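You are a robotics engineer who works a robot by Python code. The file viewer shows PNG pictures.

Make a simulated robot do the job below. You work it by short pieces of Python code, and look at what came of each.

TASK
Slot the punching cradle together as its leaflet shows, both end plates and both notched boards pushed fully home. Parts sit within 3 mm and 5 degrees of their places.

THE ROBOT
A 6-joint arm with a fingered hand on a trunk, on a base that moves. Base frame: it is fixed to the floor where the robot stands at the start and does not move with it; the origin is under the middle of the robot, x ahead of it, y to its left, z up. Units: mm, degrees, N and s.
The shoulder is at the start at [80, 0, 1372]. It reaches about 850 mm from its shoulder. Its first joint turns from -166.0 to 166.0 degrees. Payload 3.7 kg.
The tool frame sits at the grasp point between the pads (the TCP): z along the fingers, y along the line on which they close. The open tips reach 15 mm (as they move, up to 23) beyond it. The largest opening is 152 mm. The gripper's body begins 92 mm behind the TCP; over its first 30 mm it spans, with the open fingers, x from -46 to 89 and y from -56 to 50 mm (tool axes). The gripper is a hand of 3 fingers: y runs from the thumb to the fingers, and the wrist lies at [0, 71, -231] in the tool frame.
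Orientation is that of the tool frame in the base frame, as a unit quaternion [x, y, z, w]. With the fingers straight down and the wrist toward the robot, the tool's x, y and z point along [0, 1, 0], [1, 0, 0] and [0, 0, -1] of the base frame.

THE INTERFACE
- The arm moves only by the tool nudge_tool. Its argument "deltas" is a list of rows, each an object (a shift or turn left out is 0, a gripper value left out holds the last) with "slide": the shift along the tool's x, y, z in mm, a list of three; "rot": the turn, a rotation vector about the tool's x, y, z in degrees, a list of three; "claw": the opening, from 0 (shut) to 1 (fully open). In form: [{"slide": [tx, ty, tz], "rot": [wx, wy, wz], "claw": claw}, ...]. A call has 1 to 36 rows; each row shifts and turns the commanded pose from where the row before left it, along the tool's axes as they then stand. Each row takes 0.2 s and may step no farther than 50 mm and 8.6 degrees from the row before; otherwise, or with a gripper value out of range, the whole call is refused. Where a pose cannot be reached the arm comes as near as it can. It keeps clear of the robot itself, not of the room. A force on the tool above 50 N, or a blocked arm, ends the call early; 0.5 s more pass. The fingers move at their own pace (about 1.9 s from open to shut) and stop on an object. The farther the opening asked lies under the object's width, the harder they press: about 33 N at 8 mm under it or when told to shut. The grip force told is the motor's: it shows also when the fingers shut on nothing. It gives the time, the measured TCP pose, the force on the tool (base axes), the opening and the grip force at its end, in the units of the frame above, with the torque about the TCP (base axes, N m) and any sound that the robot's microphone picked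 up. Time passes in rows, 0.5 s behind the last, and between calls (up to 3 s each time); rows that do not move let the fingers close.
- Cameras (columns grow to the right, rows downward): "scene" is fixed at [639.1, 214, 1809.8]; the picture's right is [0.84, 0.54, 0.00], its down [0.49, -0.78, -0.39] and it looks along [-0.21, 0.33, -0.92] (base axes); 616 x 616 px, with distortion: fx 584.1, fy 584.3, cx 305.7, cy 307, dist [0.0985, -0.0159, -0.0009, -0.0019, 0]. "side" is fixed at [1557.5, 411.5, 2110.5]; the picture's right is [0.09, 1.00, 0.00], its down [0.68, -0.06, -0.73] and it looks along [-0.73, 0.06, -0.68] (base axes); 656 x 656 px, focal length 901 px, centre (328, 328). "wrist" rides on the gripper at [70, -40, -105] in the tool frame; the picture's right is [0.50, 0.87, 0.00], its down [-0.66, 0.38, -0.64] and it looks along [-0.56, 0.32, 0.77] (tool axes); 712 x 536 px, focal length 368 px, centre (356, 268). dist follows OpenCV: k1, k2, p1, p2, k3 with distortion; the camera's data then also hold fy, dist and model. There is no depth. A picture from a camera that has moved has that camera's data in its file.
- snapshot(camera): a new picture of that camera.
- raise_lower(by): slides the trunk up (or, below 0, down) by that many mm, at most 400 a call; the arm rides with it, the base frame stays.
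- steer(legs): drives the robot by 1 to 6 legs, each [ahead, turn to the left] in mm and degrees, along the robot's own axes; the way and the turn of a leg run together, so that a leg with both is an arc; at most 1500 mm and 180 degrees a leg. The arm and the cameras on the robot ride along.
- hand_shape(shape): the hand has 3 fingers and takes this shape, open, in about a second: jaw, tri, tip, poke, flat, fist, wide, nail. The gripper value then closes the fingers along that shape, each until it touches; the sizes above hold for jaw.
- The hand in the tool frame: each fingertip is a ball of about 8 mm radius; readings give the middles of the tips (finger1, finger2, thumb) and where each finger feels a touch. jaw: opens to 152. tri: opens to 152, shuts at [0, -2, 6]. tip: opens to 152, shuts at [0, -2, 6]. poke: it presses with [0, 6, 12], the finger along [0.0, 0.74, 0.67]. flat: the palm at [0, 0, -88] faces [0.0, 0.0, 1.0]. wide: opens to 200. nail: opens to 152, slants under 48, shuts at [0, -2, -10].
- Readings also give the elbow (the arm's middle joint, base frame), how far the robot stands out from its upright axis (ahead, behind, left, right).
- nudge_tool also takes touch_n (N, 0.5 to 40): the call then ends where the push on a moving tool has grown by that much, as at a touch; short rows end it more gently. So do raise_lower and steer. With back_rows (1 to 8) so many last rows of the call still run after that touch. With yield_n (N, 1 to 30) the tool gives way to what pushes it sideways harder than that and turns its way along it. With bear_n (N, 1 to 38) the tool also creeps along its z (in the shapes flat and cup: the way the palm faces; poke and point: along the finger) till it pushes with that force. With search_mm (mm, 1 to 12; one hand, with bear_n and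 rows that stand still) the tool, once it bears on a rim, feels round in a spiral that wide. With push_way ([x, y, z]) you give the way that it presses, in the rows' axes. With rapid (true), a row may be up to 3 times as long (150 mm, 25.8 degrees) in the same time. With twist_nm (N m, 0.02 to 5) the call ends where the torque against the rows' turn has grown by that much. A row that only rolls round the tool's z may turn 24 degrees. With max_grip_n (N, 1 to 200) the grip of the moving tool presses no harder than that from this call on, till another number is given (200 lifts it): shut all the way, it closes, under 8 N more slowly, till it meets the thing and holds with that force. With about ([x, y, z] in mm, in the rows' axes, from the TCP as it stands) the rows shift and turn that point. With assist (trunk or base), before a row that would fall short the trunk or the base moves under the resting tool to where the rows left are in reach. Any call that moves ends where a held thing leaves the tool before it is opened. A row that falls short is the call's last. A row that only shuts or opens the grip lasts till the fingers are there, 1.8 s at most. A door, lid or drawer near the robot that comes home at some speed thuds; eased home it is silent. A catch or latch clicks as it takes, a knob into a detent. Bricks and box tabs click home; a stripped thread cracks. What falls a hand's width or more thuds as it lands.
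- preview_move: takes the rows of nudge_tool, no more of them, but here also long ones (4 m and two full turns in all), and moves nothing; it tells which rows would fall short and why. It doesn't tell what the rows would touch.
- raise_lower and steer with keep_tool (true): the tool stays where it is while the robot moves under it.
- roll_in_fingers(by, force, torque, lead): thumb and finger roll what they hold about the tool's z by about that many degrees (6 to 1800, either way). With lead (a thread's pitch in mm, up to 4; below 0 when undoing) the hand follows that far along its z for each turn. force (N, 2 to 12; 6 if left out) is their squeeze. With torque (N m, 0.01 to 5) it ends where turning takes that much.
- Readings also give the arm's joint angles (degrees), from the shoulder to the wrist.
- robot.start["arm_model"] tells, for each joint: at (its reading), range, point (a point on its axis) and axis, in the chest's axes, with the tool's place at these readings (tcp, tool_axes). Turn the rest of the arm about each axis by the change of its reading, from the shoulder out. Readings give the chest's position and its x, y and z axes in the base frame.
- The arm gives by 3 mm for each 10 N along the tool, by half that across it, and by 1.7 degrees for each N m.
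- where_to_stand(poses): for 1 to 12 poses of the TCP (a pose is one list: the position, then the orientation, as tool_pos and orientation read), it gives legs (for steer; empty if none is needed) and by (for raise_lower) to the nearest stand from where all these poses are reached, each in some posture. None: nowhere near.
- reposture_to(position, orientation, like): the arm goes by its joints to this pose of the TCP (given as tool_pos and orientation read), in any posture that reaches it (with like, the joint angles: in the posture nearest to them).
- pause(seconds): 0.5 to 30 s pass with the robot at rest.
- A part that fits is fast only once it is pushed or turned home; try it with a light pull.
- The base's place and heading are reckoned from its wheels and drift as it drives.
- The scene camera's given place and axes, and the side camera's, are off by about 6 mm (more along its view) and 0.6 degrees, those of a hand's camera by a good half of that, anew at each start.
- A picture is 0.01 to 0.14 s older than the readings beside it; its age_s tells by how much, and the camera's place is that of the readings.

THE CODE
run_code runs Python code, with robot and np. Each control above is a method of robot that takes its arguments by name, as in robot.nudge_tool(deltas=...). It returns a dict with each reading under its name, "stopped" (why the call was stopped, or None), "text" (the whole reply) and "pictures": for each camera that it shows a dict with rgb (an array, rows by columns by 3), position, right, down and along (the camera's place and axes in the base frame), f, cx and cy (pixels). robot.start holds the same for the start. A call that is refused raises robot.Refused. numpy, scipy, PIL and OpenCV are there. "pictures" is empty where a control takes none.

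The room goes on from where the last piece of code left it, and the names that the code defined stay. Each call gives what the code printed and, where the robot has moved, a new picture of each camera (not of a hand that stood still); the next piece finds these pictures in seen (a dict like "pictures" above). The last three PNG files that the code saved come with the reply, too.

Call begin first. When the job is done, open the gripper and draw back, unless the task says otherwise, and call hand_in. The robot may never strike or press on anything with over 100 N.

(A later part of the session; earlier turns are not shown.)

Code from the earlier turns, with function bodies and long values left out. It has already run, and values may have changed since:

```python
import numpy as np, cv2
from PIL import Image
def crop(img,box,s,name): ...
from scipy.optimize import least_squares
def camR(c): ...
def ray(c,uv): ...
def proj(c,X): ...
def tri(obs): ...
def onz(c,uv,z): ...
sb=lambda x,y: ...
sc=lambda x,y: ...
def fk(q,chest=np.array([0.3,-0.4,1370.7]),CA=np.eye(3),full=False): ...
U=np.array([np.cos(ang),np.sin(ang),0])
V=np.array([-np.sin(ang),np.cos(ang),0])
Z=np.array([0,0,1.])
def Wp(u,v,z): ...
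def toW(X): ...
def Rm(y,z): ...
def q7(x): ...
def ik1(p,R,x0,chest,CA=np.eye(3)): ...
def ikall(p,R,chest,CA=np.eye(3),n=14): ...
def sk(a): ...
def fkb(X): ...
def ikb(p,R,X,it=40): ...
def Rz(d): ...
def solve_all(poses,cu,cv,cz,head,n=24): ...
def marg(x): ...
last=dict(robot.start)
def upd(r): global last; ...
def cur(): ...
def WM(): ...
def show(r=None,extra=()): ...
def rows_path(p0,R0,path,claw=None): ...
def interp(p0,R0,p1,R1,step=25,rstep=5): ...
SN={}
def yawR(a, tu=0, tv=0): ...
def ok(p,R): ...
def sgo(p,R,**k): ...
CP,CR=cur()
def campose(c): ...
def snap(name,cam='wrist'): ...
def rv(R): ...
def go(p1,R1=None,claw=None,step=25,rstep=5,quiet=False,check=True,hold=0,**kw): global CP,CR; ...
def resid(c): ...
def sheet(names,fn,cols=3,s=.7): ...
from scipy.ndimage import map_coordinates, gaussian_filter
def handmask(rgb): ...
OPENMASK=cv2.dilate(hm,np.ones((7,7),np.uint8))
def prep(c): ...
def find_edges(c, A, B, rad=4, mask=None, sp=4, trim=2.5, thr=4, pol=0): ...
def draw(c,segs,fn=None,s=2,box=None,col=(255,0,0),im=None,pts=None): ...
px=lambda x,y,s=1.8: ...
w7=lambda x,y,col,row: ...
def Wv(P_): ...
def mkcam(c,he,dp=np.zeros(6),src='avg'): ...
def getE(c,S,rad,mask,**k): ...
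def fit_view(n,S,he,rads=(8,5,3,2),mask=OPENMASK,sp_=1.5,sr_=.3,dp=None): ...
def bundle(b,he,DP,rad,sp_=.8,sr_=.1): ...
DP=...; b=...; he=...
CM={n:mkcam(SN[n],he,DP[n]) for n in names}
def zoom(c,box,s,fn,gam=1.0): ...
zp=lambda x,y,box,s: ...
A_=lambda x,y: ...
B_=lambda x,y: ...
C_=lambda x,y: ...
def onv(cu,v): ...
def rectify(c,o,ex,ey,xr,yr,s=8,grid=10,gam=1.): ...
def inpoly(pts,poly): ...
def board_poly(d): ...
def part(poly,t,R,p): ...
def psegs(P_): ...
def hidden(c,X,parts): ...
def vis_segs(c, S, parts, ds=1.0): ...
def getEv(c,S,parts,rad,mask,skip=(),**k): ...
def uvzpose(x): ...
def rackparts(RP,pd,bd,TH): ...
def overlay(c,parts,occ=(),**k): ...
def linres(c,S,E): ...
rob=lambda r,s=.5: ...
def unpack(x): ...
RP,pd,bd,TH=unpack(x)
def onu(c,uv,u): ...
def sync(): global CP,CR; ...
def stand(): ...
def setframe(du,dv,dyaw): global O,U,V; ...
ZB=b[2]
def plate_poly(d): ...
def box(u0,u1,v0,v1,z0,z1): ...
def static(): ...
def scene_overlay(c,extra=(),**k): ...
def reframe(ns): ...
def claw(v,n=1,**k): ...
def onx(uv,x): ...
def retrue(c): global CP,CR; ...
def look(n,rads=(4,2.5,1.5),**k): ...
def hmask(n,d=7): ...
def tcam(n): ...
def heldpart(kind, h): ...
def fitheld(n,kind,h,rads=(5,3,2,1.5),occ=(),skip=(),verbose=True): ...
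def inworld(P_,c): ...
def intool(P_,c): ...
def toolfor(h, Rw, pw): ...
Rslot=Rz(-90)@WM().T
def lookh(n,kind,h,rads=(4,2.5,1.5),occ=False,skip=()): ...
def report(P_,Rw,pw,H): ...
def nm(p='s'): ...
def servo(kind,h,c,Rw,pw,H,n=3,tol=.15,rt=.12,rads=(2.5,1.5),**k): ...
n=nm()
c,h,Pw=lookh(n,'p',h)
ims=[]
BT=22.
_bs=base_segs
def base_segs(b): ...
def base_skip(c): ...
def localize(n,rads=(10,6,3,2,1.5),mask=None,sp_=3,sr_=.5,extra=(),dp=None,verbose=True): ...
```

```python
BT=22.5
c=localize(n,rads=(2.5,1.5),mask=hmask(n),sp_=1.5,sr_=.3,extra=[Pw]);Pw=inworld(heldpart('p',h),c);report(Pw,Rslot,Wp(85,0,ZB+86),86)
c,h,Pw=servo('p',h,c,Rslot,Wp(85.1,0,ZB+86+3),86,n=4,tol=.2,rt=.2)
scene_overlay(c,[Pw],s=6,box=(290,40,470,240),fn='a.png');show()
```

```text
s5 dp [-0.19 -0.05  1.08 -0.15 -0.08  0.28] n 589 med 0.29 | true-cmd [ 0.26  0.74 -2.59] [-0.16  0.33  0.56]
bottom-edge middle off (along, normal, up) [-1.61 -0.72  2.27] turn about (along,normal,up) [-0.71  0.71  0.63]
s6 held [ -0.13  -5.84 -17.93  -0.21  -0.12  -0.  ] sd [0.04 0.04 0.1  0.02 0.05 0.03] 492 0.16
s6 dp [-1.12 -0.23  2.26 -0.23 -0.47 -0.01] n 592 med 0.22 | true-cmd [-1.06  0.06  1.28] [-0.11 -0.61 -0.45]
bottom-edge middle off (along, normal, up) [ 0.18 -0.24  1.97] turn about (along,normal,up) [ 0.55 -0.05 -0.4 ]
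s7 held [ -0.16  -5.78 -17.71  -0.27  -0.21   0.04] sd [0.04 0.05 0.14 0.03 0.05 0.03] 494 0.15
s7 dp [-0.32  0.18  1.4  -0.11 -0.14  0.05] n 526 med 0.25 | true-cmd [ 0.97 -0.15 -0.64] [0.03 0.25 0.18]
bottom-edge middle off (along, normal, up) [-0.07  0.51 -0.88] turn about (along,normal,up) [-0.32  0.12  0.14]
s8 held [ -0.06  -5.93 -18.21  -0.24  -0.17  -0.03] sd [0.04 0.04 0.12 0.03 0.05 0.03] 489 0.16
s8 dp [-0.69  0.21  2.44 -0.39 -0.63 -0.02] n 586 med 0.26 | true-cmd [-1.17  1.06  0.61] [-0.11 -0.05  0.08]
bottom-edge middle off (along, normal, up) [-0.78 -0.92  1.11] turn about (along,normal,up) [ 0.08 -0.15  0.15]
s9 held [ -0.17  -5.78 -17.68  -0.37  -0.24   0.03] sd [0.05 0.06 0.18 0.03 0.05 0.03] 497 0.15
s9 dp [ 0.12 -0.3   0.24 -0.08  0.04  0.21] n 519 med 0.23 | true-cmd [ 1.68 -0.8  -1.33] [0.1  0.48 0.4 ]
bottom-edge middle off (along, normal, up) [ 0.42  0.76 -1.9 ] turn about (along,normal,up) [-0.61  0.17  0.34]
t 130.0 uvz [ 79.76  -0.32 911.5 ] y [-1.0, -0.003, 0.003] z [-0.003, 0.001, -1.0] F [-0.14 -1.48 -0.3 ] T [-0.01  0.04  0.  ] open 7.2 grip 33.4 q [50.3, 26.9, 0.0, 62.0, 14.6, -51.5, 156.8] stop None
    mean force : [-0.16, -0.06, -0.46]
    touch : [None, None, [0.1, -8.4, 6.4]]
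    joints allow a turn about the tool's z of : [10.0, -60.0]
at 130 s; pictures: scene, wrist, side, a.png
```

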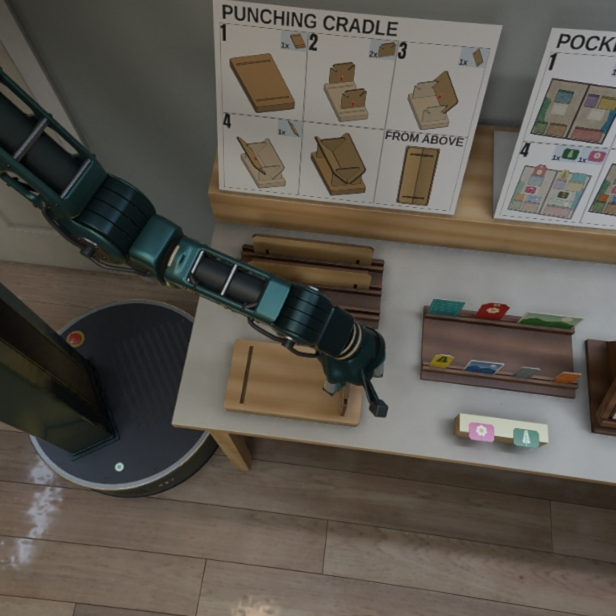

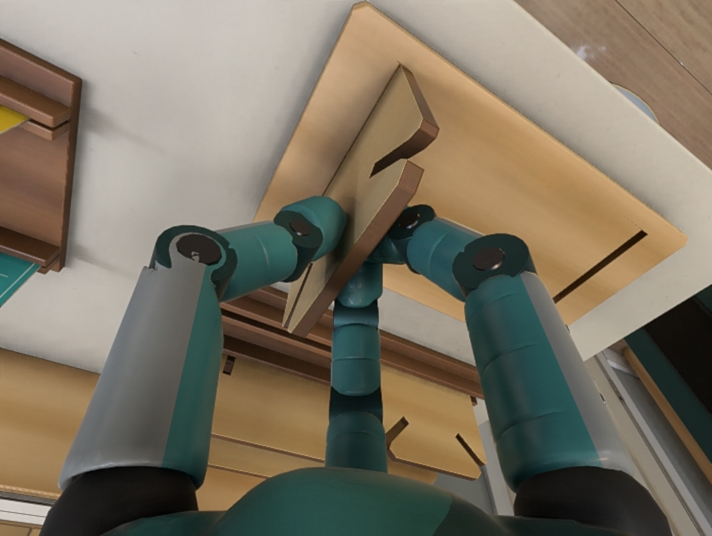

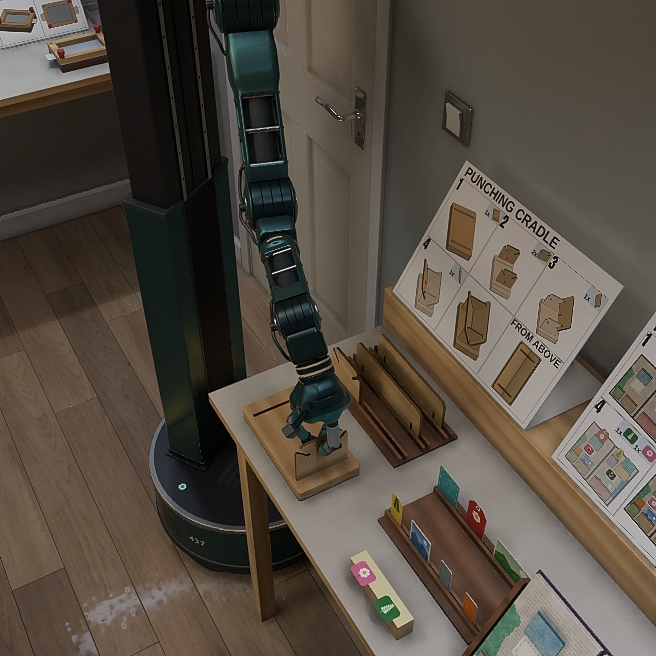

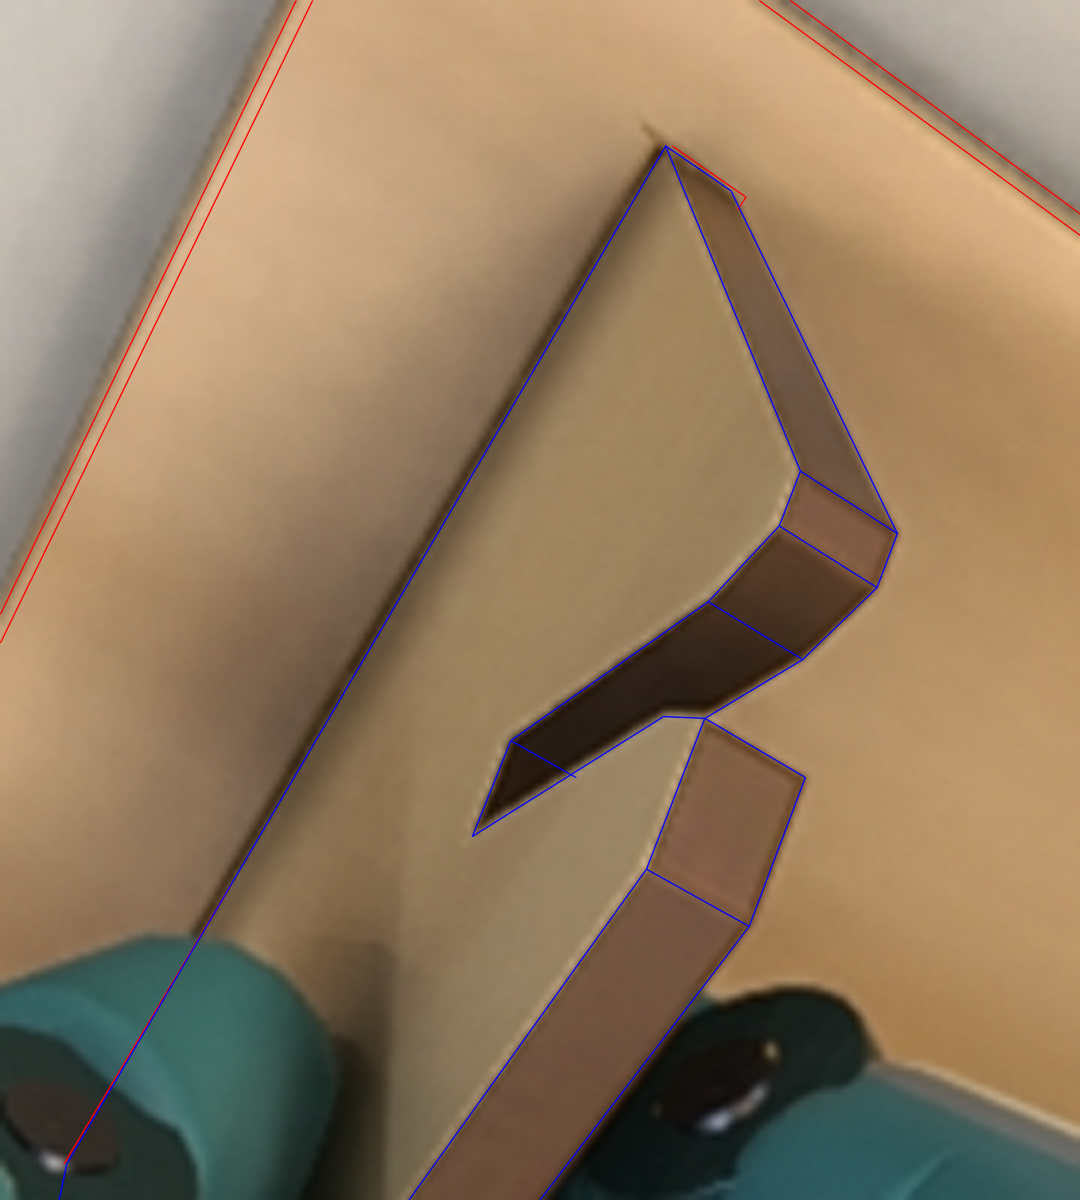

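```python
def segres(c):
    out={}
    for i,pp in c['E']:
        r=linres(c,c['S'],[(i,pp)]);out[i]=(len(r),round(float(np.median(r)),2))
    return out
def loc2(n,which,extra=(),rads=(3,2,1.5),skip=(),sp_=1.,sr_=.15):
    ps,occ=static();S=np.concatenate([base_segs(b)]+[psegs(p_) for p_ in ps]);dp=np.zeros(6);m=hmask(n)
    sk_=list(range(16,len(S))) if which=='base' else list(range(16))
    for rad in rads:
        c=mkcam(SN[n],he,dp);E=getEv(c,S,ps+occ+list(extra),rad,m,skip=set(base_skip(c)+sk_+list(skip)),trim=2,sp=3)
        dp=least_squares(lambda x:np.r_[rob(linres(mkcam(SN[n],he,x),S,E)),x[:3]/sp_,x[3:]/sr_],dp,max_nfev=15).x
    c=mkcam(SN[n],he,dp);c['E']=E;c['S']=S;c['dp']=dp;return c
for n_ in['g6','s1','s4','s5','s6','s8','s9']:
    ex=[inworld(heldpart('p',h),mkcam(SN[n_],he))]
    cb=loc2(n_,'base',ex);cr=loc2(n_,'rack',ex)
    print(n_,'base',cb['dp'],'rack',cr['dp'],segres(cb))
im=draw(cb,[],s=2,pts=np.concatenate([pp for i,pp in cb['E']+cr['E']]),fn='a.png')
i1=zoom(SN['s9'],(330,0,450,90),9,None);i2=zoom(SN['s9'],(590,170,710,260),9,None);Image.fromarray(np.vstack([i1,i2])).save('b.png')
```

```text
g6 base [-0.97 -0.8   2.79  0.04 -0.63 -0.12] rack [-0.09 -0.73  0.31  0.08  0.12  0.13] {0: (36, 0.14), 1: (35, -0.49), 2: (2, -1.48), 4: (43, 0.11), 7: (51, 0.27), 8: (4, -1.15), 11: (21, -1.37), 13: (90, 0.01), 14: (66, -0.23)}
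s1 base [ 0.97  0.04 -0.12 -0.13  0.35  0.06] rack [-0.26  0.57  0.15  0.14 -0.04  0.09] {0: (39, 0.51), 1: (38, 0.02), 2: (2, 0.79), 4: (47, -0.19), 7: (49, -0.08), 11: (28, -0.18), 13: (119, 0.03), 14: (70, 0.07)}
s4 base [ 0.68  0.41  0.33 -0.19  0.28  0.01] rack [-0.38  0.61  0.39  0.21  0.    0.07] {0: (39, 0.49), 1: (38, 0.01), 2: (2, 0.56), 4: (47, -0.14), 7: (50, -0.0), 8: (4, 1.16), 11: (29, -0.34), 13: (117, 0.04), 14: (70, 0.01)}
s5 base [-1.2  -0.74  2.85 -0.18 -0.72  0.03] rack [-0.54 -0.29  0.18  0.11  0.04  0.15] {0: (39, 0.12), 1: (38, -0.53), 2: (2, 0.62), 4: (47, 0.12), 6: (2, -0.12), 7: (52, 0.33), 8: (4, 0.48), 11: (28, -0.3), 13: (112, -0.0), 14: (70, -0.27)}
s6 base [-1.22 -0.62  2.45 -0.01 -0.52  0.  ] rack [-0.58 -0.01  0.42  0.18  0.04  0.11] {0: (40, 0.14), 1: (38, -0.49), 2: (2, 0.74), 4: (48, 0.09), 7: (51, 0.15), 8: (4, 0.77), 11: (28, -0.06), 13: (119, 0.01), 14: (69, -0.09)}
s8 base [-0.73 -0.36  2.58 -0.07 -0.65 -0.02] rack [-0.2   0.37  0.11  0.16 -0.03  0.09] {0: (39, 0.13), 1: (38, -0.52), 2: (2, 0.75), 4: (47, 0.1), 6: (2, -0.16), 7: (52, 0.22), 8: (4, 0.9), 11: (28, -0.15), 13: (117, 0.01), 14: (70, -0.17)}
s9 base [-0.01 -0.24  0.42 -0.12 -0.02  0.24] rack [-0.56 -0.36 -0.42  0.13  0.01  0.07] {0: (39, 0.37), 1: (37, -0.2), 2: (2, 0.74), 4: (46, -0.04), 8: (4, -0.35), 11: (29, -0.03), 13: (118, -0.02), 14: (70, -0.03)}
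at 130 s; pictures: a.png, b.png
```

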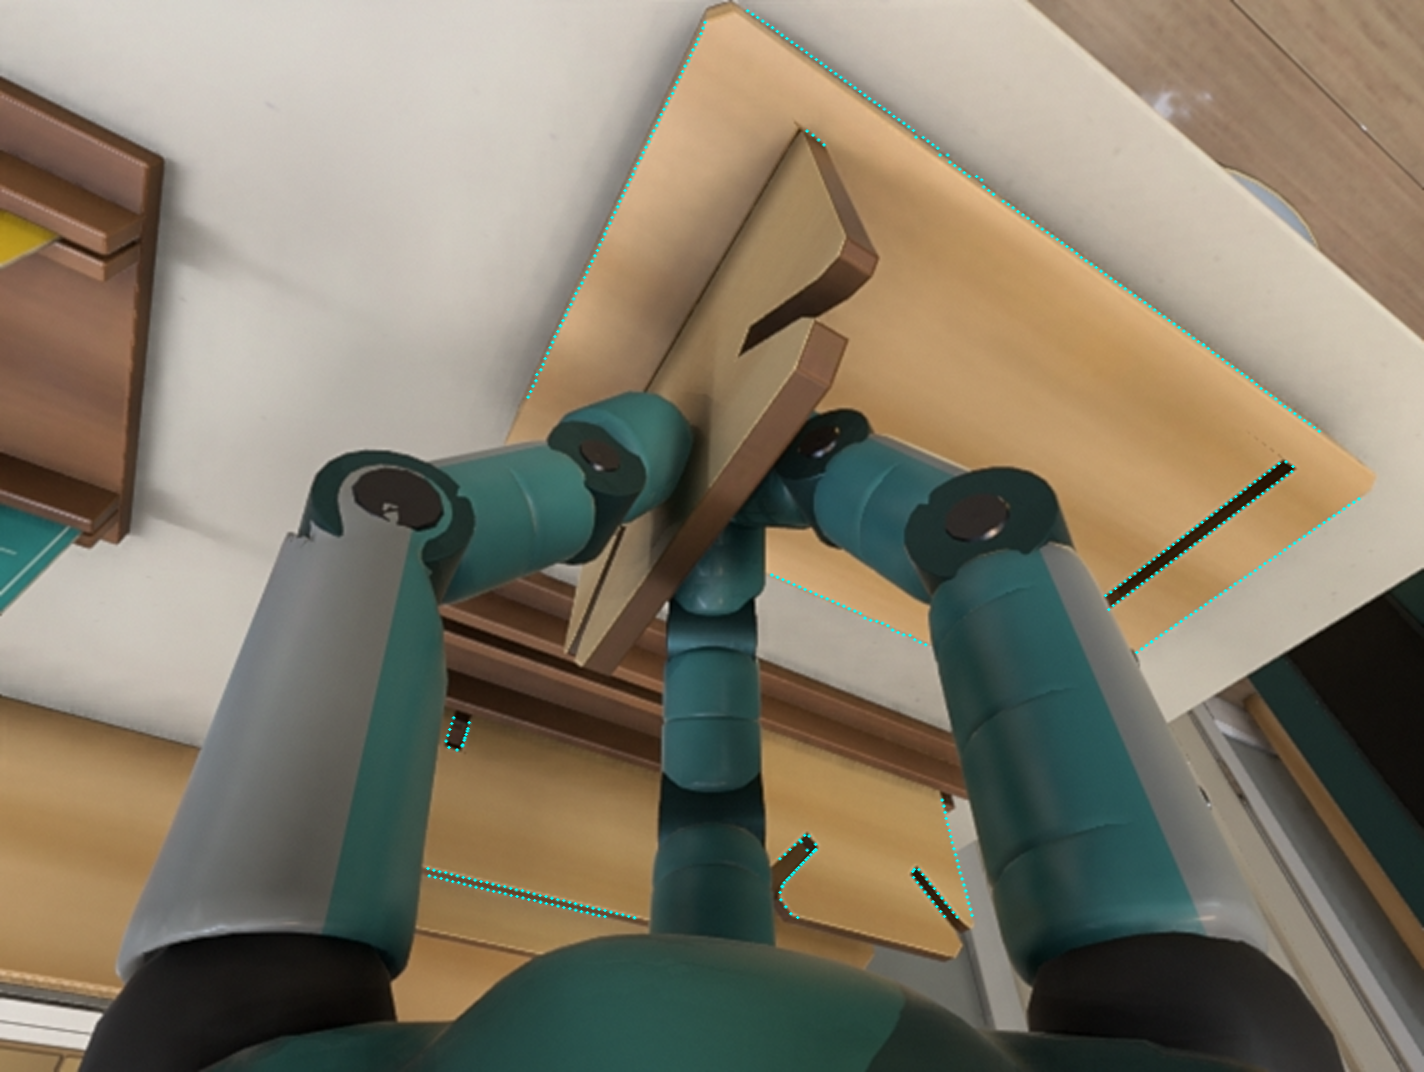

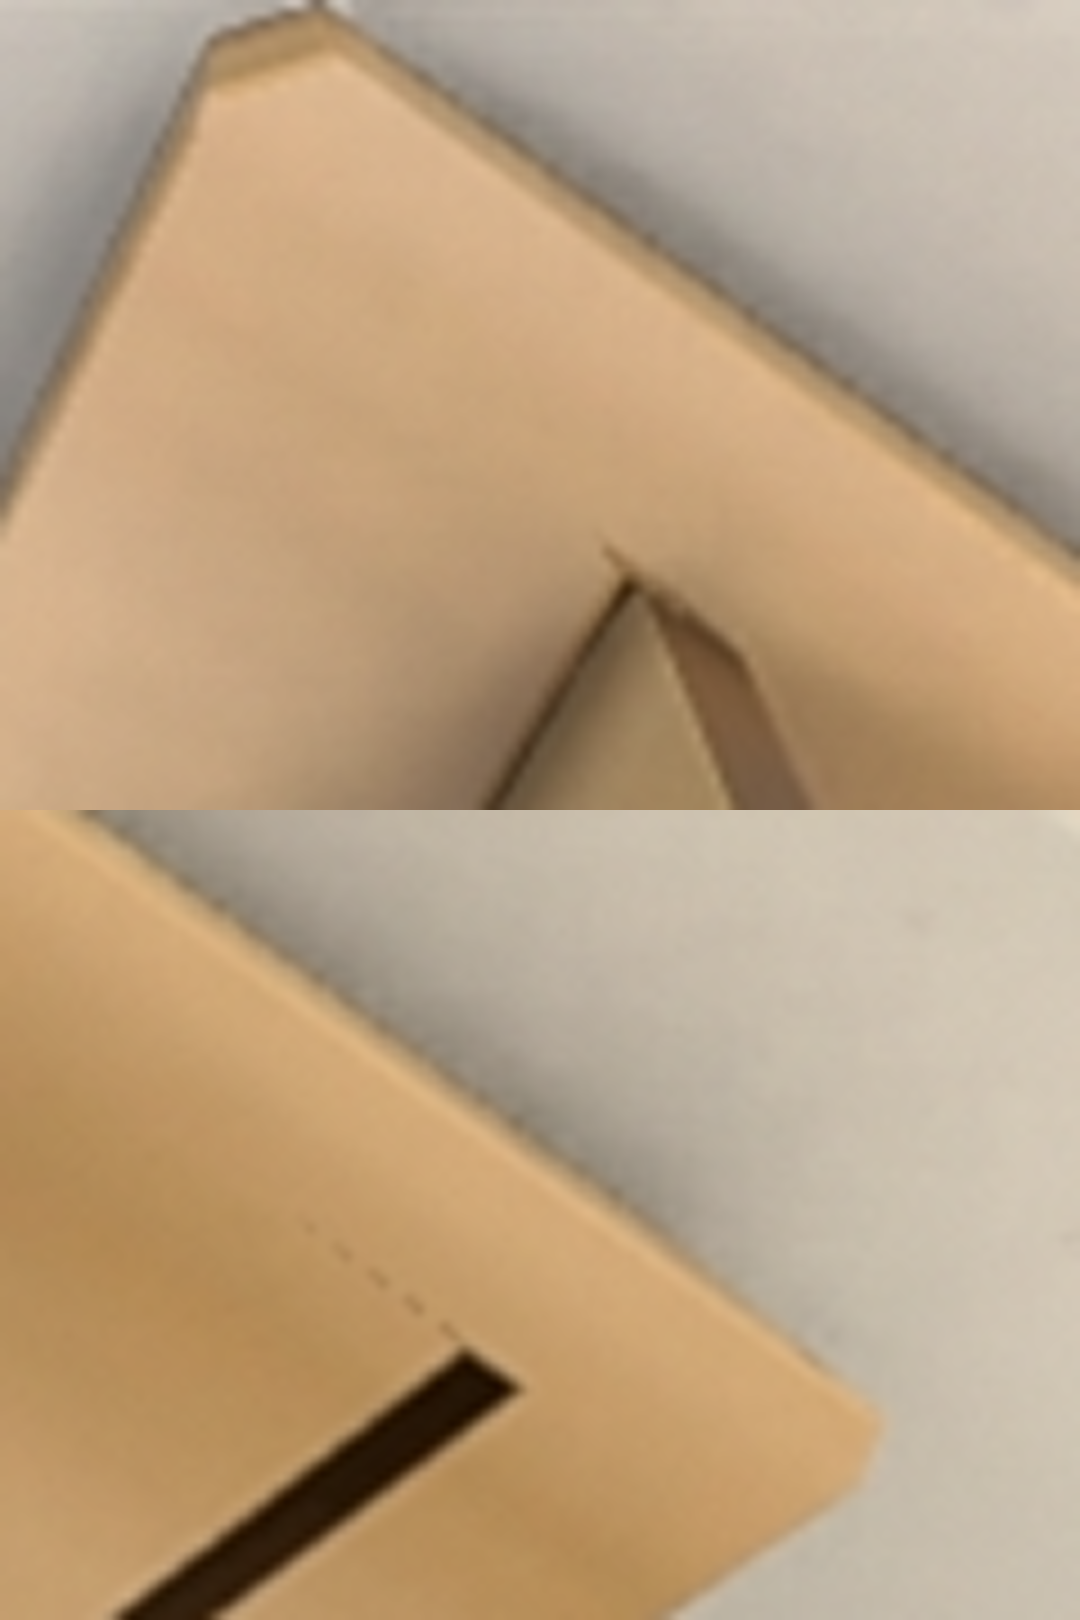

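```python
def base_skip(c):
    S=base_segs(b);sk_=[12,13,14,15]
    for i,j,nrm in((4,12,-U),(5,13,-V),(10,14,U),(11,15,V)):
        if (c['position']-S[i,0])@nrm<0: continue
        q=proj(c,[S[i].mean(0),*S[j]]);t=q[2]-q[1];t/=np.linalg.norm(t);d=q[0]-q[1]
        if abs(d[0]*t[1]-d[1]*t[0])<6: sk_.append(i)
    return sk_
for n_ in['s4','s5','s6','s7','s8','s9']:
    h_=fitheld(n_,'p',h,rads=(2.5,1.5),verbose=False)
    c=localize(n_,rads=(3,2,1.5),mask=hmask(n_),sp_=.8,sr_=.12,extra=[inworld(heldpart('p',h_),mkcam(SN[n_],he))]);Pw=inworld(heldpart('p',h_),c);report(Pw,Rslot,Wp(85.14,0,ZB+86),86)
    print({k:v for k,v in segres(c).items() if k<16})
```

```text
s4 dp [ 0.6  -1.08  1.46  0.1   0.01 -0.05] n 364 med 0.16 | true-cmd [ 1.56 -1.93  1.77] [-0.16  0.03  0.18]
bottom-edge middle off (along, normal, up) [1.83 0.74 1.46] turn about (along,normal,up) [-0.63  0.17 -0.2 ]
{0: (39, 0.4), 1: (37, -0.12), 2: (1, -0.43), 4: (46, -0.11), 7: (49, 0.01), 11: (28, -0.04)}
s5 dp [-1.03 -0.51  0.38  0.09 -0.06  0.03] n 413 med 0.22 | true-cmd [-0.58  0.27 -3.29] [0.08 0.34 0.32]
bottom-edge middle off (along, normal, up) [-1.42 -1.71  1.57] turn about (along,normal,up) [-0.72  0.96  0.39]
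{0: (39, 0.28), 1: (38, -0.29), 2: (2, -0.29), 4: (47, -0.05), 6: (2, -0.19), 7: (53, 0.03), 8: (4, -0.05), 11: (28, 0.17)}
s6 dp [ 1.01 -0.1   1.66 -0.15  0.1   0.32] n 409 med 0.23 | true-cmd [1.08 0.2  0.68] [-0.03 -0.03 -0.12]
bottom-edge middle off (along, normal, up) [-0.08  1.18  4.31] turn about (along,normal,up) [-0.03  0.03 -0.06]
{0: (40, 0.48), 1: (38, -0.01), 2: (2, 1.55), 4: (48, -0.18), 7: (50, -0.06), 8: (4, -0.06), 11: (29, 0.2)}
s7 dp [-0.75  0.36  0.52  0.08 -0.    0.04] n 340 med 0.23 | true-cmd [ 0.54  0.03 -1.53] [0.22 0.4  0.17]
bottom-edge middle off (along, normal, up) [-0.49 -0.13  1.19] turn about (along,normal,up) [-0.45  0.32  0.12]
{0: (39, 0.3), 1: (38, -0.25), 2: (2, -0.01), 4: (47, -0.02), 8: (4, -0.12), 11: (28, 0.16)}
s8 dp [-0.54  0.08  0.51  0.08 -0.11 -0.02] n 404 med 0.21 | true-cmd [-1.03  0.93 -1.33] [0.36 0.48 0.09]
bottom-edge middle off (along, normal, up) [-1.21 -1.44  2.13] turn about (along,normal,up) [-0.45  0.32  0.15]
{0: (40, 0.3), 1: (39, -0.29), 2: (2, -0.28), 4: (47, -0.03), 6: (2, -0.12), 7: (52, 0.02), 8: (4, -0.06), 11: (28, 0.17)}
s9 dp [-0.48 -0.5  -0.04  0.03 -0.    0.06] n 331 med 0.21 | true-cmd [ 1.08 -1.   -1.61] [0.21 0.43 0.25]
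bottom-edge middle off (along, normal, up) [0.47 0.13 0.45] turn about (along,normal,up) [-0.52  0.24  0.16]
{0: (39, 0.34), 1: (37, -0.23), 2: (2, -0.04), 4: (46, -0.04), 8: (4, 0.01), 11: (29, -0.01)}
at 130 s; pictures: none, as the robot has not moved
```

```python
def getEv(c,S,parts,rad,mask,skip=(),dark=None,**k):
    E=[]
    for i,a,b_ in vis_segs(c,S,parts):
        if i in skip: continue
        q=proj(c,[a,b_]);pol=0
        if dark and i in dark:
            t=q[1]-q[0];d=proj(c,[a+dark[i]])[0]-q[0];pol=-1 if (-t[1]*d[0]+t[0]*d[1])>0 else 1
        pp=find_edges(c,q[0],q[1],rad,mask,pol=pol,**k)
        if len(pp): E.append((i,pp))
    return E
def localize(n,rads=(10,6,3,2,1.5),mask=None,sp_=3,sr_=.5,extra=(),dp=None,verbose=True,skip=()):
    ps,occ=static();S=np.concatenate([base_segs(b)]+[psegs(p_) for p_ in ps]);dp=np.zeros(6) if dp is None else dp
    mask=OPENMASK if mask is None else mask
    dark={0:U,1:-U,2:V,3:-V,6:U,7:-U,8:V,9:-V}
    for rad in rads:
        c=mkcam(SN[n],he,dp);E=getEv(c,S,ps+occ+list(extra),rad,mask,skip=base_skip(c)+list(skip)+SKIP,dark=dark,trim=2,sp=3)
        E+=[e for e in E if e[0] in(2,3,8,9)]*3
        f=lambda x:np.r_[rob(linres(mkcam(SN[n],he,x),S,E),max(.5,rad/4)),x[:3]/sp_,x[3:]/sr_]
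        dp=least_squares(f,dp,max_nfev=15).x
    c=mkcam(SN[n],he,dp);r=linres(c,S,E);DP[n]=dp;CM[n]=c;c['E']=E;c['S']=S
    if verbose: print(n,'dp',dp,'n',len(r),'med',round(float(np.median(abs(r))),2),'| true-cmd',WM()@(c['P']-SN[n]['cp']),WM()@rv(c['R']@SN[n]['cR'].T))
    return c
SKIP=[]
def lookh(n,kind,h,rads=(4,2.5,1.5),occ=False,skip=(),fit=True,sp_=.8,sr_=.12):
    if n not in SN: snap(n)
    c0=mkcam(SN[n],he)
    if fit: h=fitheld(n,kind,h,rads=rads,skip=skip,occ=[intool(p_,c0) for p_ in sum(static(),[])] if occ else ())
    c=localize(n,rads=(4,2.5,1.5),mask=hmask(n),sp_=sp_,sr_=sr_,extra=[inworld(heldpart(kind,h),c0)])
    return c,h,inworld(heldpart(kind,h),c)
for n_ in['s4','s6','s9']:
    c,h_,Pw=lookh(n_,'p',h,rads=(2.5,1.5));report(Pw,Rslot,Wp(85.14,0,ZB+86),86)
c,h,Pw=servo('p',h_,c,Rslot,Wp(85.14,0,ZB+86+2),86,n=3,tol=.2,rt=.25)
scene_overlay(c,[Pw],s=6,box=(290,40,470,240),fn='a.png');show()
```

```text
s4 held [ -0.37  -5.91 -18.11  -0.36   0.48   0.5 ] sd [0.04 0.05 0.14 0.03 0.05 0.03] 492 0.16
s4 dp [-0.8   0.48  0.75  0.12 -0.08 -0.03] n 374 med 0.21 | true-cmd [ 0.16 -0.38  1.06] [-0.14 -0.05  0.2 ]
bottom-edge middle off (along, normal, up) [ 0.26 -0.55  0.76] turn about (along,normal,up) [-0.54  0.19 -0.18]
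s6 held [ -0.13  -5.84 -17.93  -0.21  -0.12  -0.  ] sd [0.04 0.04 0.1  0.02 0.05 0.03] 492 0.16
s6 dp [-0.99 -0.26  0.71  0.14 -0.06 -0.  ] n 405 med 0.22 | true-cmd [-0.93  0.03 -0.26] [ 0.26 -0.19 -0.44]
bottom-edge middle off (along, normal, up) [-0.22 -0.64  3.39] turn about (along,normal,up) [ 0.13  0.31 -0.39]
s9 held [ -0.27  -5.67 -17.32  -0.33  -0.2    0.06] sd [0.05 0.05 0.14 0.03 0.05 0.03] 494 0.16
s9 dp [-0.48 -0.5  -0.04  0.03 -0.    0.06] n 331 med 0.21 | true-cmd [ 1.08 -1.   -1.61] [0.21 0.43 0.25]
bottom-edge middle off (along, normal, up) [0.47 0.13 0.45] turn about (along,normal,up) [-0.52  0.24  0.16]
s10 held [ -0.3   -5.59 -17.13  -0.1   -0.11   0.05] sd [0.04 0.04 0.11 0.03 0.05 0.03] 497 0.16
s10 dp [-0.68 -0.14  1.32  0.11 -0.03 -0.11] n 400 med 0.2 | true-cmd [-1.03  0.06 -0.67] [ 0.41  0.02 -0.44]
bottom-edge middle off (along, normal, up) [-0.4  -0.78 -0.84] turn about (along,normal,up) [ 0.21  0.31 -0.44]
s11 held [ -0.39  -5.58 -17.25   0.34   0.37  -0.1 ] sd [0.04 0.04 0.1  0.03 0.05 0.03] 495 0.22
s11 dp [-1.09 -0.64  0.53  0.    0.01 -0.  ] n 339 med 0.22 | true-cmd [0.75 0.07 0.7 ] [-0.23 -0.26  0.12]
bottom-edge middle off (along, normal, up) [0.81 1.72 0.85] turn about (along,normal,up) [ 0.7  -0.7   0.26]
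s12 held [ -0.06  -5.89 -18.09  -0.22  -0.22  -0.03] sd [0.04 0.04 0.11 0.02 0.05 0.03] 490 0.16
s12 dp [-1.25  0.4  -0.47 -0.01 -0.09 -0.05] n 401 med 0.22 | true-cmd [-0.07  0.1   0.17] [-0.22 -0.15  0.21]
bottom-edge middle off (along, normal, up) [-0.42 -0.42  1.03] turn about (along,normal,up) [-0.41  0.37  0.14]
t 132.7 uvz [ 79.76  -0.09 913.5 ] y [-1.0, -0.003, 0.005] z [-0.005, 0.004, -1.0] F [-0.51  0.57 -0.5 ] T [-0.02 -0.04  0.07] open 7.2 grip 32.5 q [50.2, 26.7, 0.0, 62.9, 14.4, -52.1, 157.2] stop None
    mean force : [-0.21, -0.16, -0.47]
    touch : [None, None, [-0.9, -8.0, 5.9]]
    joints allow a turn about the tool's z of : [10.0, -60.0]
at 133 s; pictures: scene, wrist, side, a.png
```

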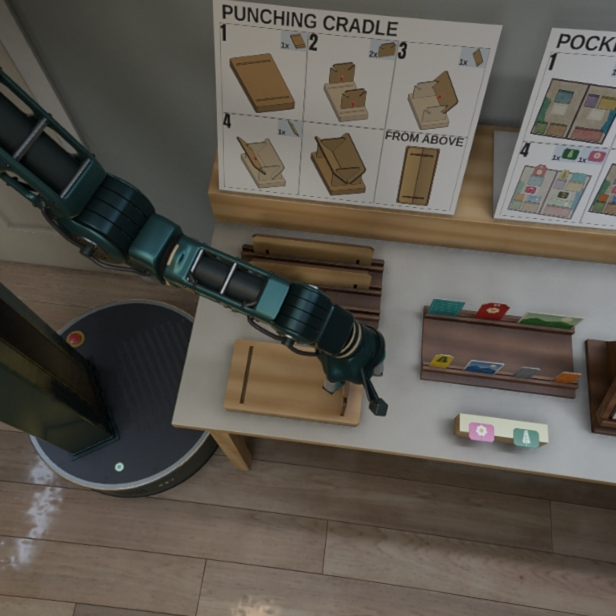

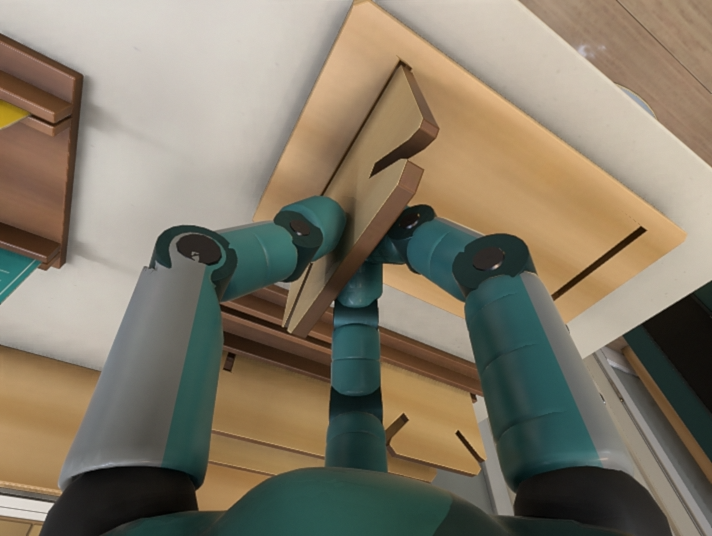

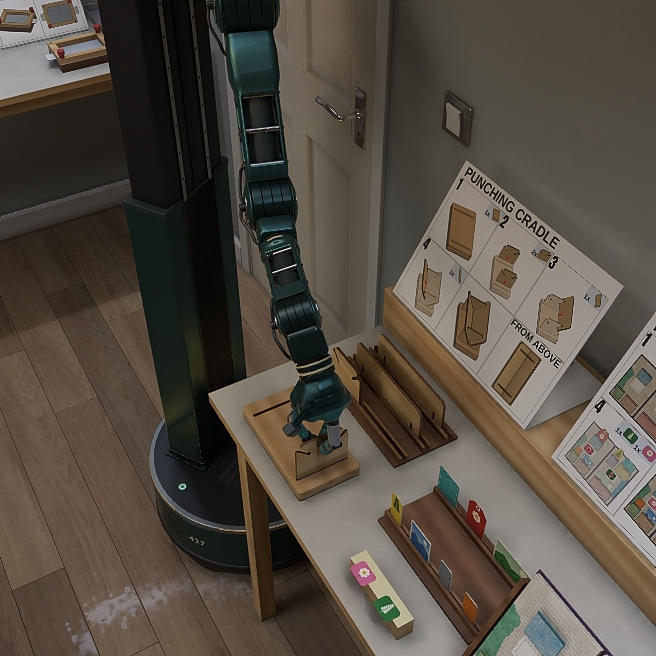

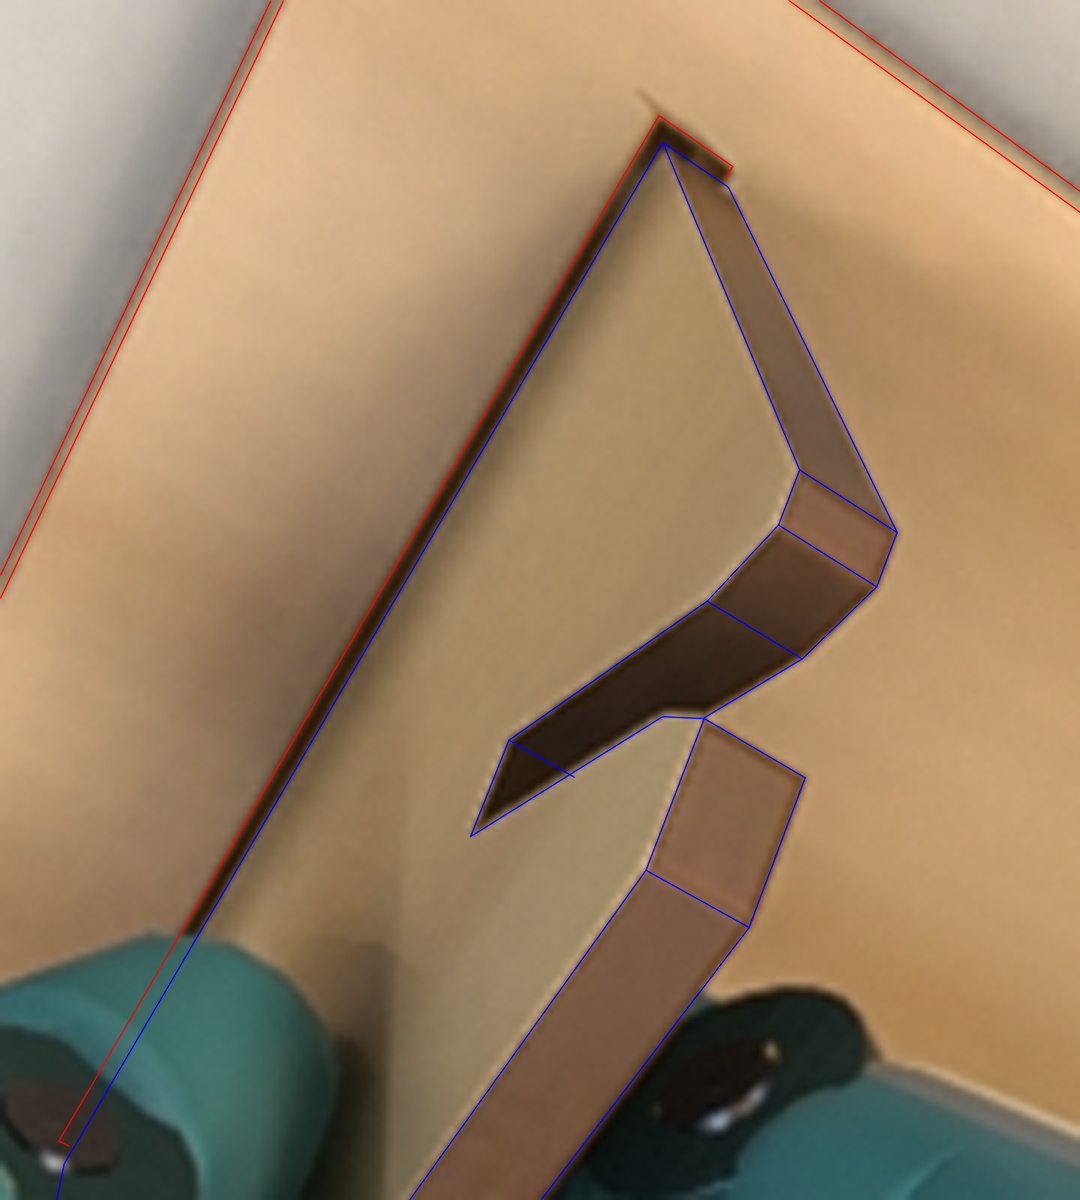

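```python
hP=np.array([-.27,-5.66,-17.3,-.18,-.1,.03])
def step(Rw,d,**k):
    return go(CP+Rw@np.array(d,float),step=k.pop('step',1),hold=k.pop('hold',3),quiet=k.pop('quiet',True),**k)
def F(): return WM()@np.array(last.get('mean force',last['wrist_force']))
TG=Wp(85.14,0,ZB+86)
c,_,Pw=lookh('s12','p',hP,fit=False);e,a=report(Pw,Rslot,TG,86)
for i in range(3):
    step(Rslot,[-e[0]*.8,-e[1]*.8,-max(0,min(1,e[2]-1.0))]);print('F',F())
    c,_,Pw=lookh(nm(),'p',hP,fit=False);e,a=report(Pw,Rslot,TG,86)
    if np.abs(e[:2]).max()<.18 and e[2]<1.8: break
scene_overlay(c,[Pw],s=6,box=(290,40,470,240),fn='a.png');
```

```text
s12 dp [-1.25  0.4  -0.47 -0.01 -0.09 -0.05] n 401 med 0.22 | true-cmd [-0.07  0.1   0.17] [-0.22 -0.15  0.21]
bottom-edge middle off (along, normal, up) [-0.44 -0.59  2.24] turn about (along,normal,up) [-0.37  0.25  0.08]
F [ 0.17  0.19 -0.42]
s13 dp [-0.91 -0.51  0.45  0.07 -0.1  -0.07] n 391 med 0.21 | true-cmd [-0.42  0.14 -0.47] [-0.18 -0.16  0.17]
bottom-edge middle off (along, normal, up) [-0.16 -0.46  0.6 ] turn about (along,normal,up) [-0.36  0.28  0.05]
F [ 0.54 -0.01 -0.45]
s14 dp [-0.36 -0.39  0.54  0.01 -0.03  0.02] n 337 med 0.22 | true-cmd [ 0.08  0.14 -0.68] [-0.24 -0.1   0.26]
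bottom-edge middle off (along, normal, up) [0.04 0.33 0.39] turn about (along,normal,up) [-0.42  0.22  0.14]
F [ 0.1   0.01 -0.17]
s15 dp [-0.34 -0.37  0.58  0.   -0.03  0.03] n 338 med 0.21 | true-cmd [ 0.32  0.14 -0.64] [-0.25 -0.1   0.27]
bottom-edge middle off (along, normal, up) [0.01 0.31 0.43] turn about (along,normal,up) [-0.42  0.21  0.15]
at 136 s; pictures: scene, wrist, side, a.png
```

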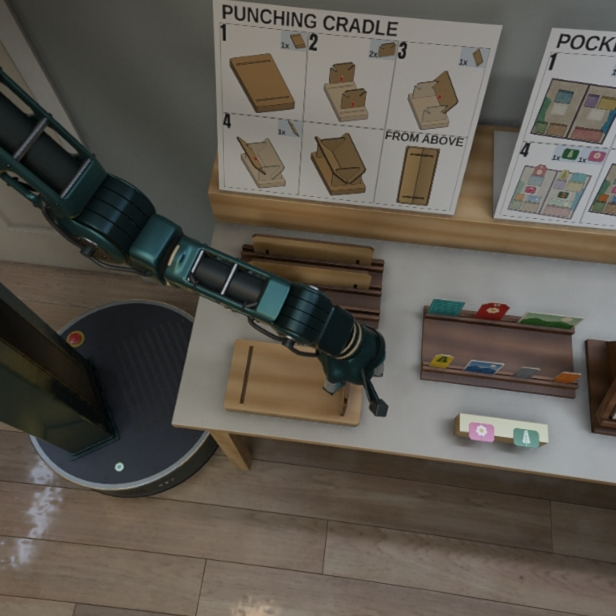

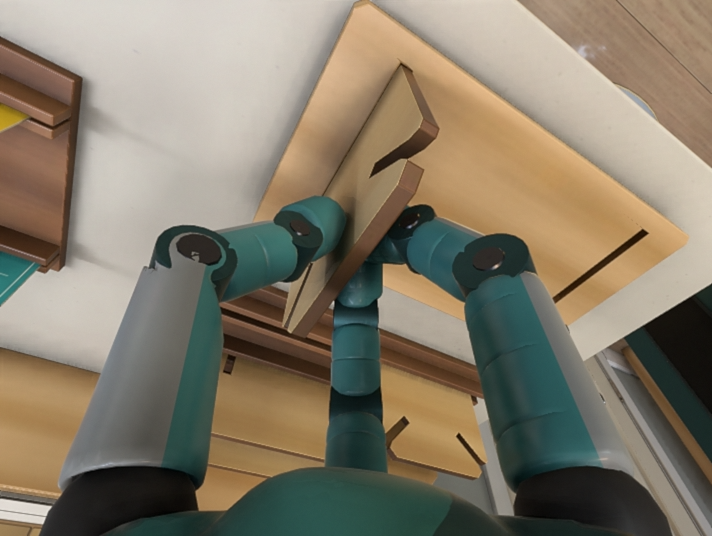

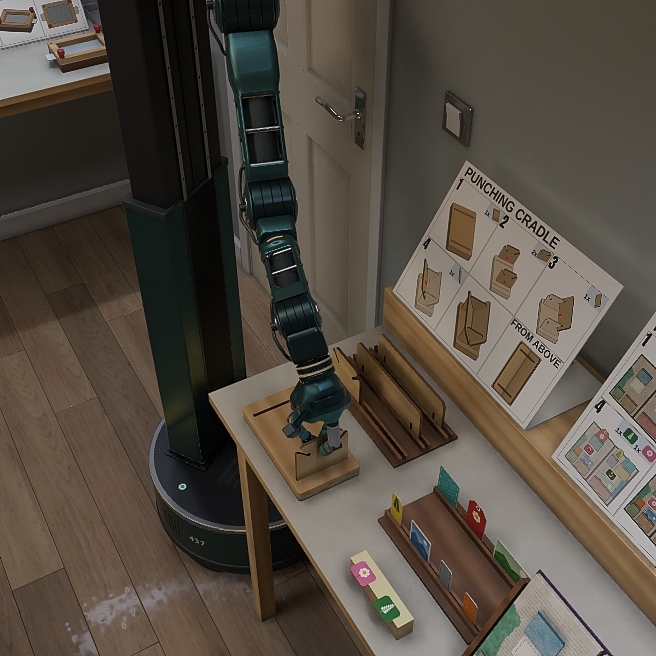

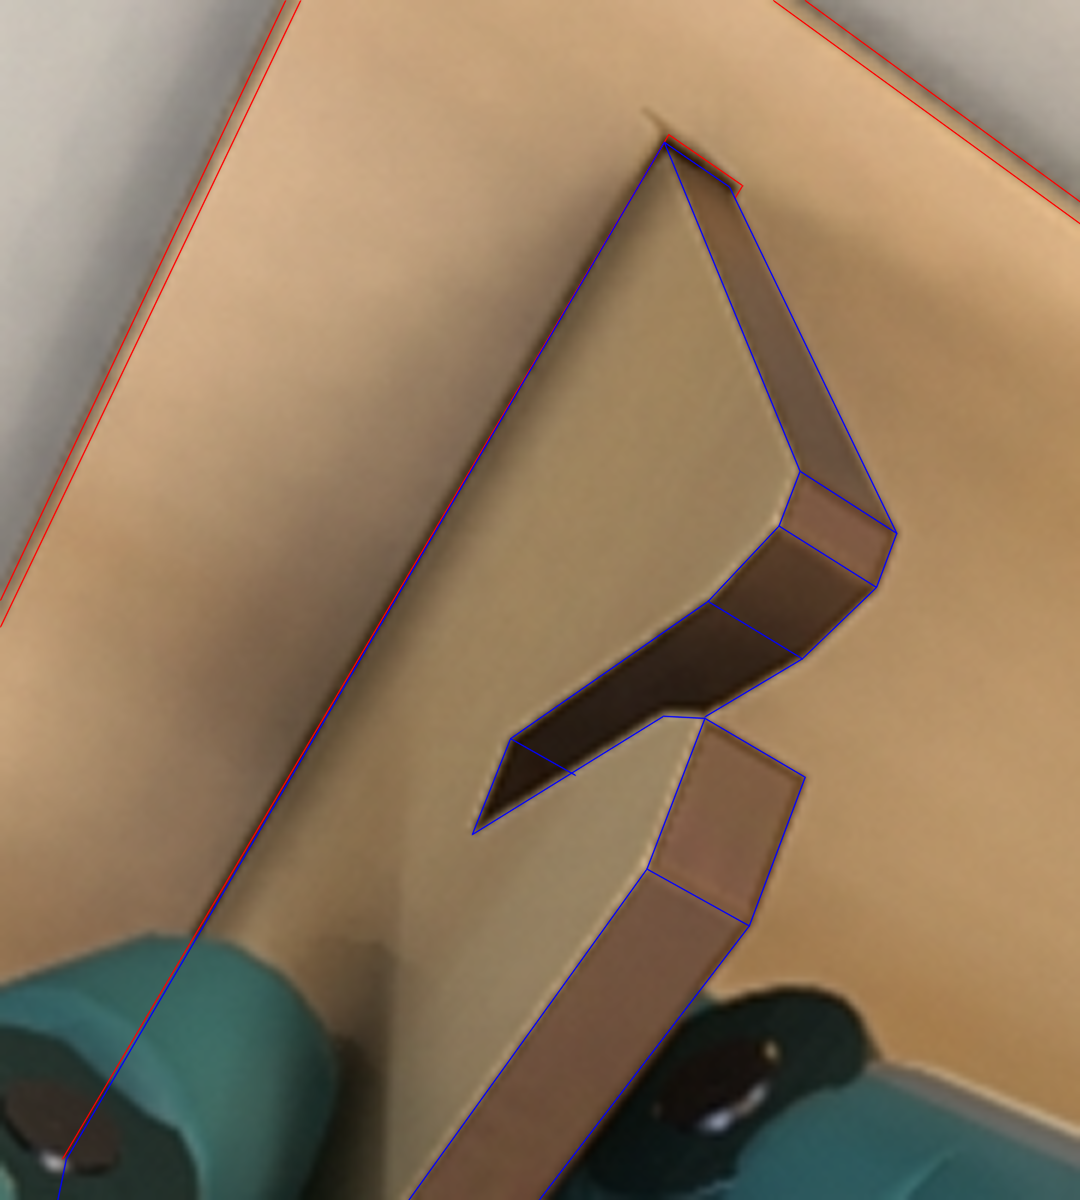

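```python
SKIP=[6,7,8,9]
for i in range(6):
    step(Rslot,[0,0,-1]);f=F();print(i,'F',f,'T',WM()@np.array(last['ft_torque']),toW(cur()[0]))
    if np.linalg.norm(f)>4: break
c,_,Pw=lookh(nm(),'p',hP,fit=False);e,a=report(Pw,Rslot,TG,86)
zoom(c,(290,40,470,240),6,'a.png');
```

```text
0 F [-0.05  0.21  2.18] T [-0.03  0.04 -0.02] [ 80.04  -0.67 910.5 ]
1 F [0.24 0.4  2.6 ] T [-0.   -0.01  0.  ] [ 79.76  -0.09 910.2 ]
2 F [-0.11 -0.06  4.26] T [ 0.01 -0.02 -0.02] [ 79.89  -0.05 910.2 ]
s16 dp [-0.32 -0.51  0.39 -0.   -0.02  0.02] n 316 med 0.21 | true-cmd [-0.19  0.15  2.08] [-0.32 -0.2   0.33]
bottom-edge middle off (along, normal, up) [ 0.08 -0.08  0.15] turn about (along,normal,up) [-0.32  0.14  0.21]
at 138 s; pictures: scene, wrist, side, a.png
```

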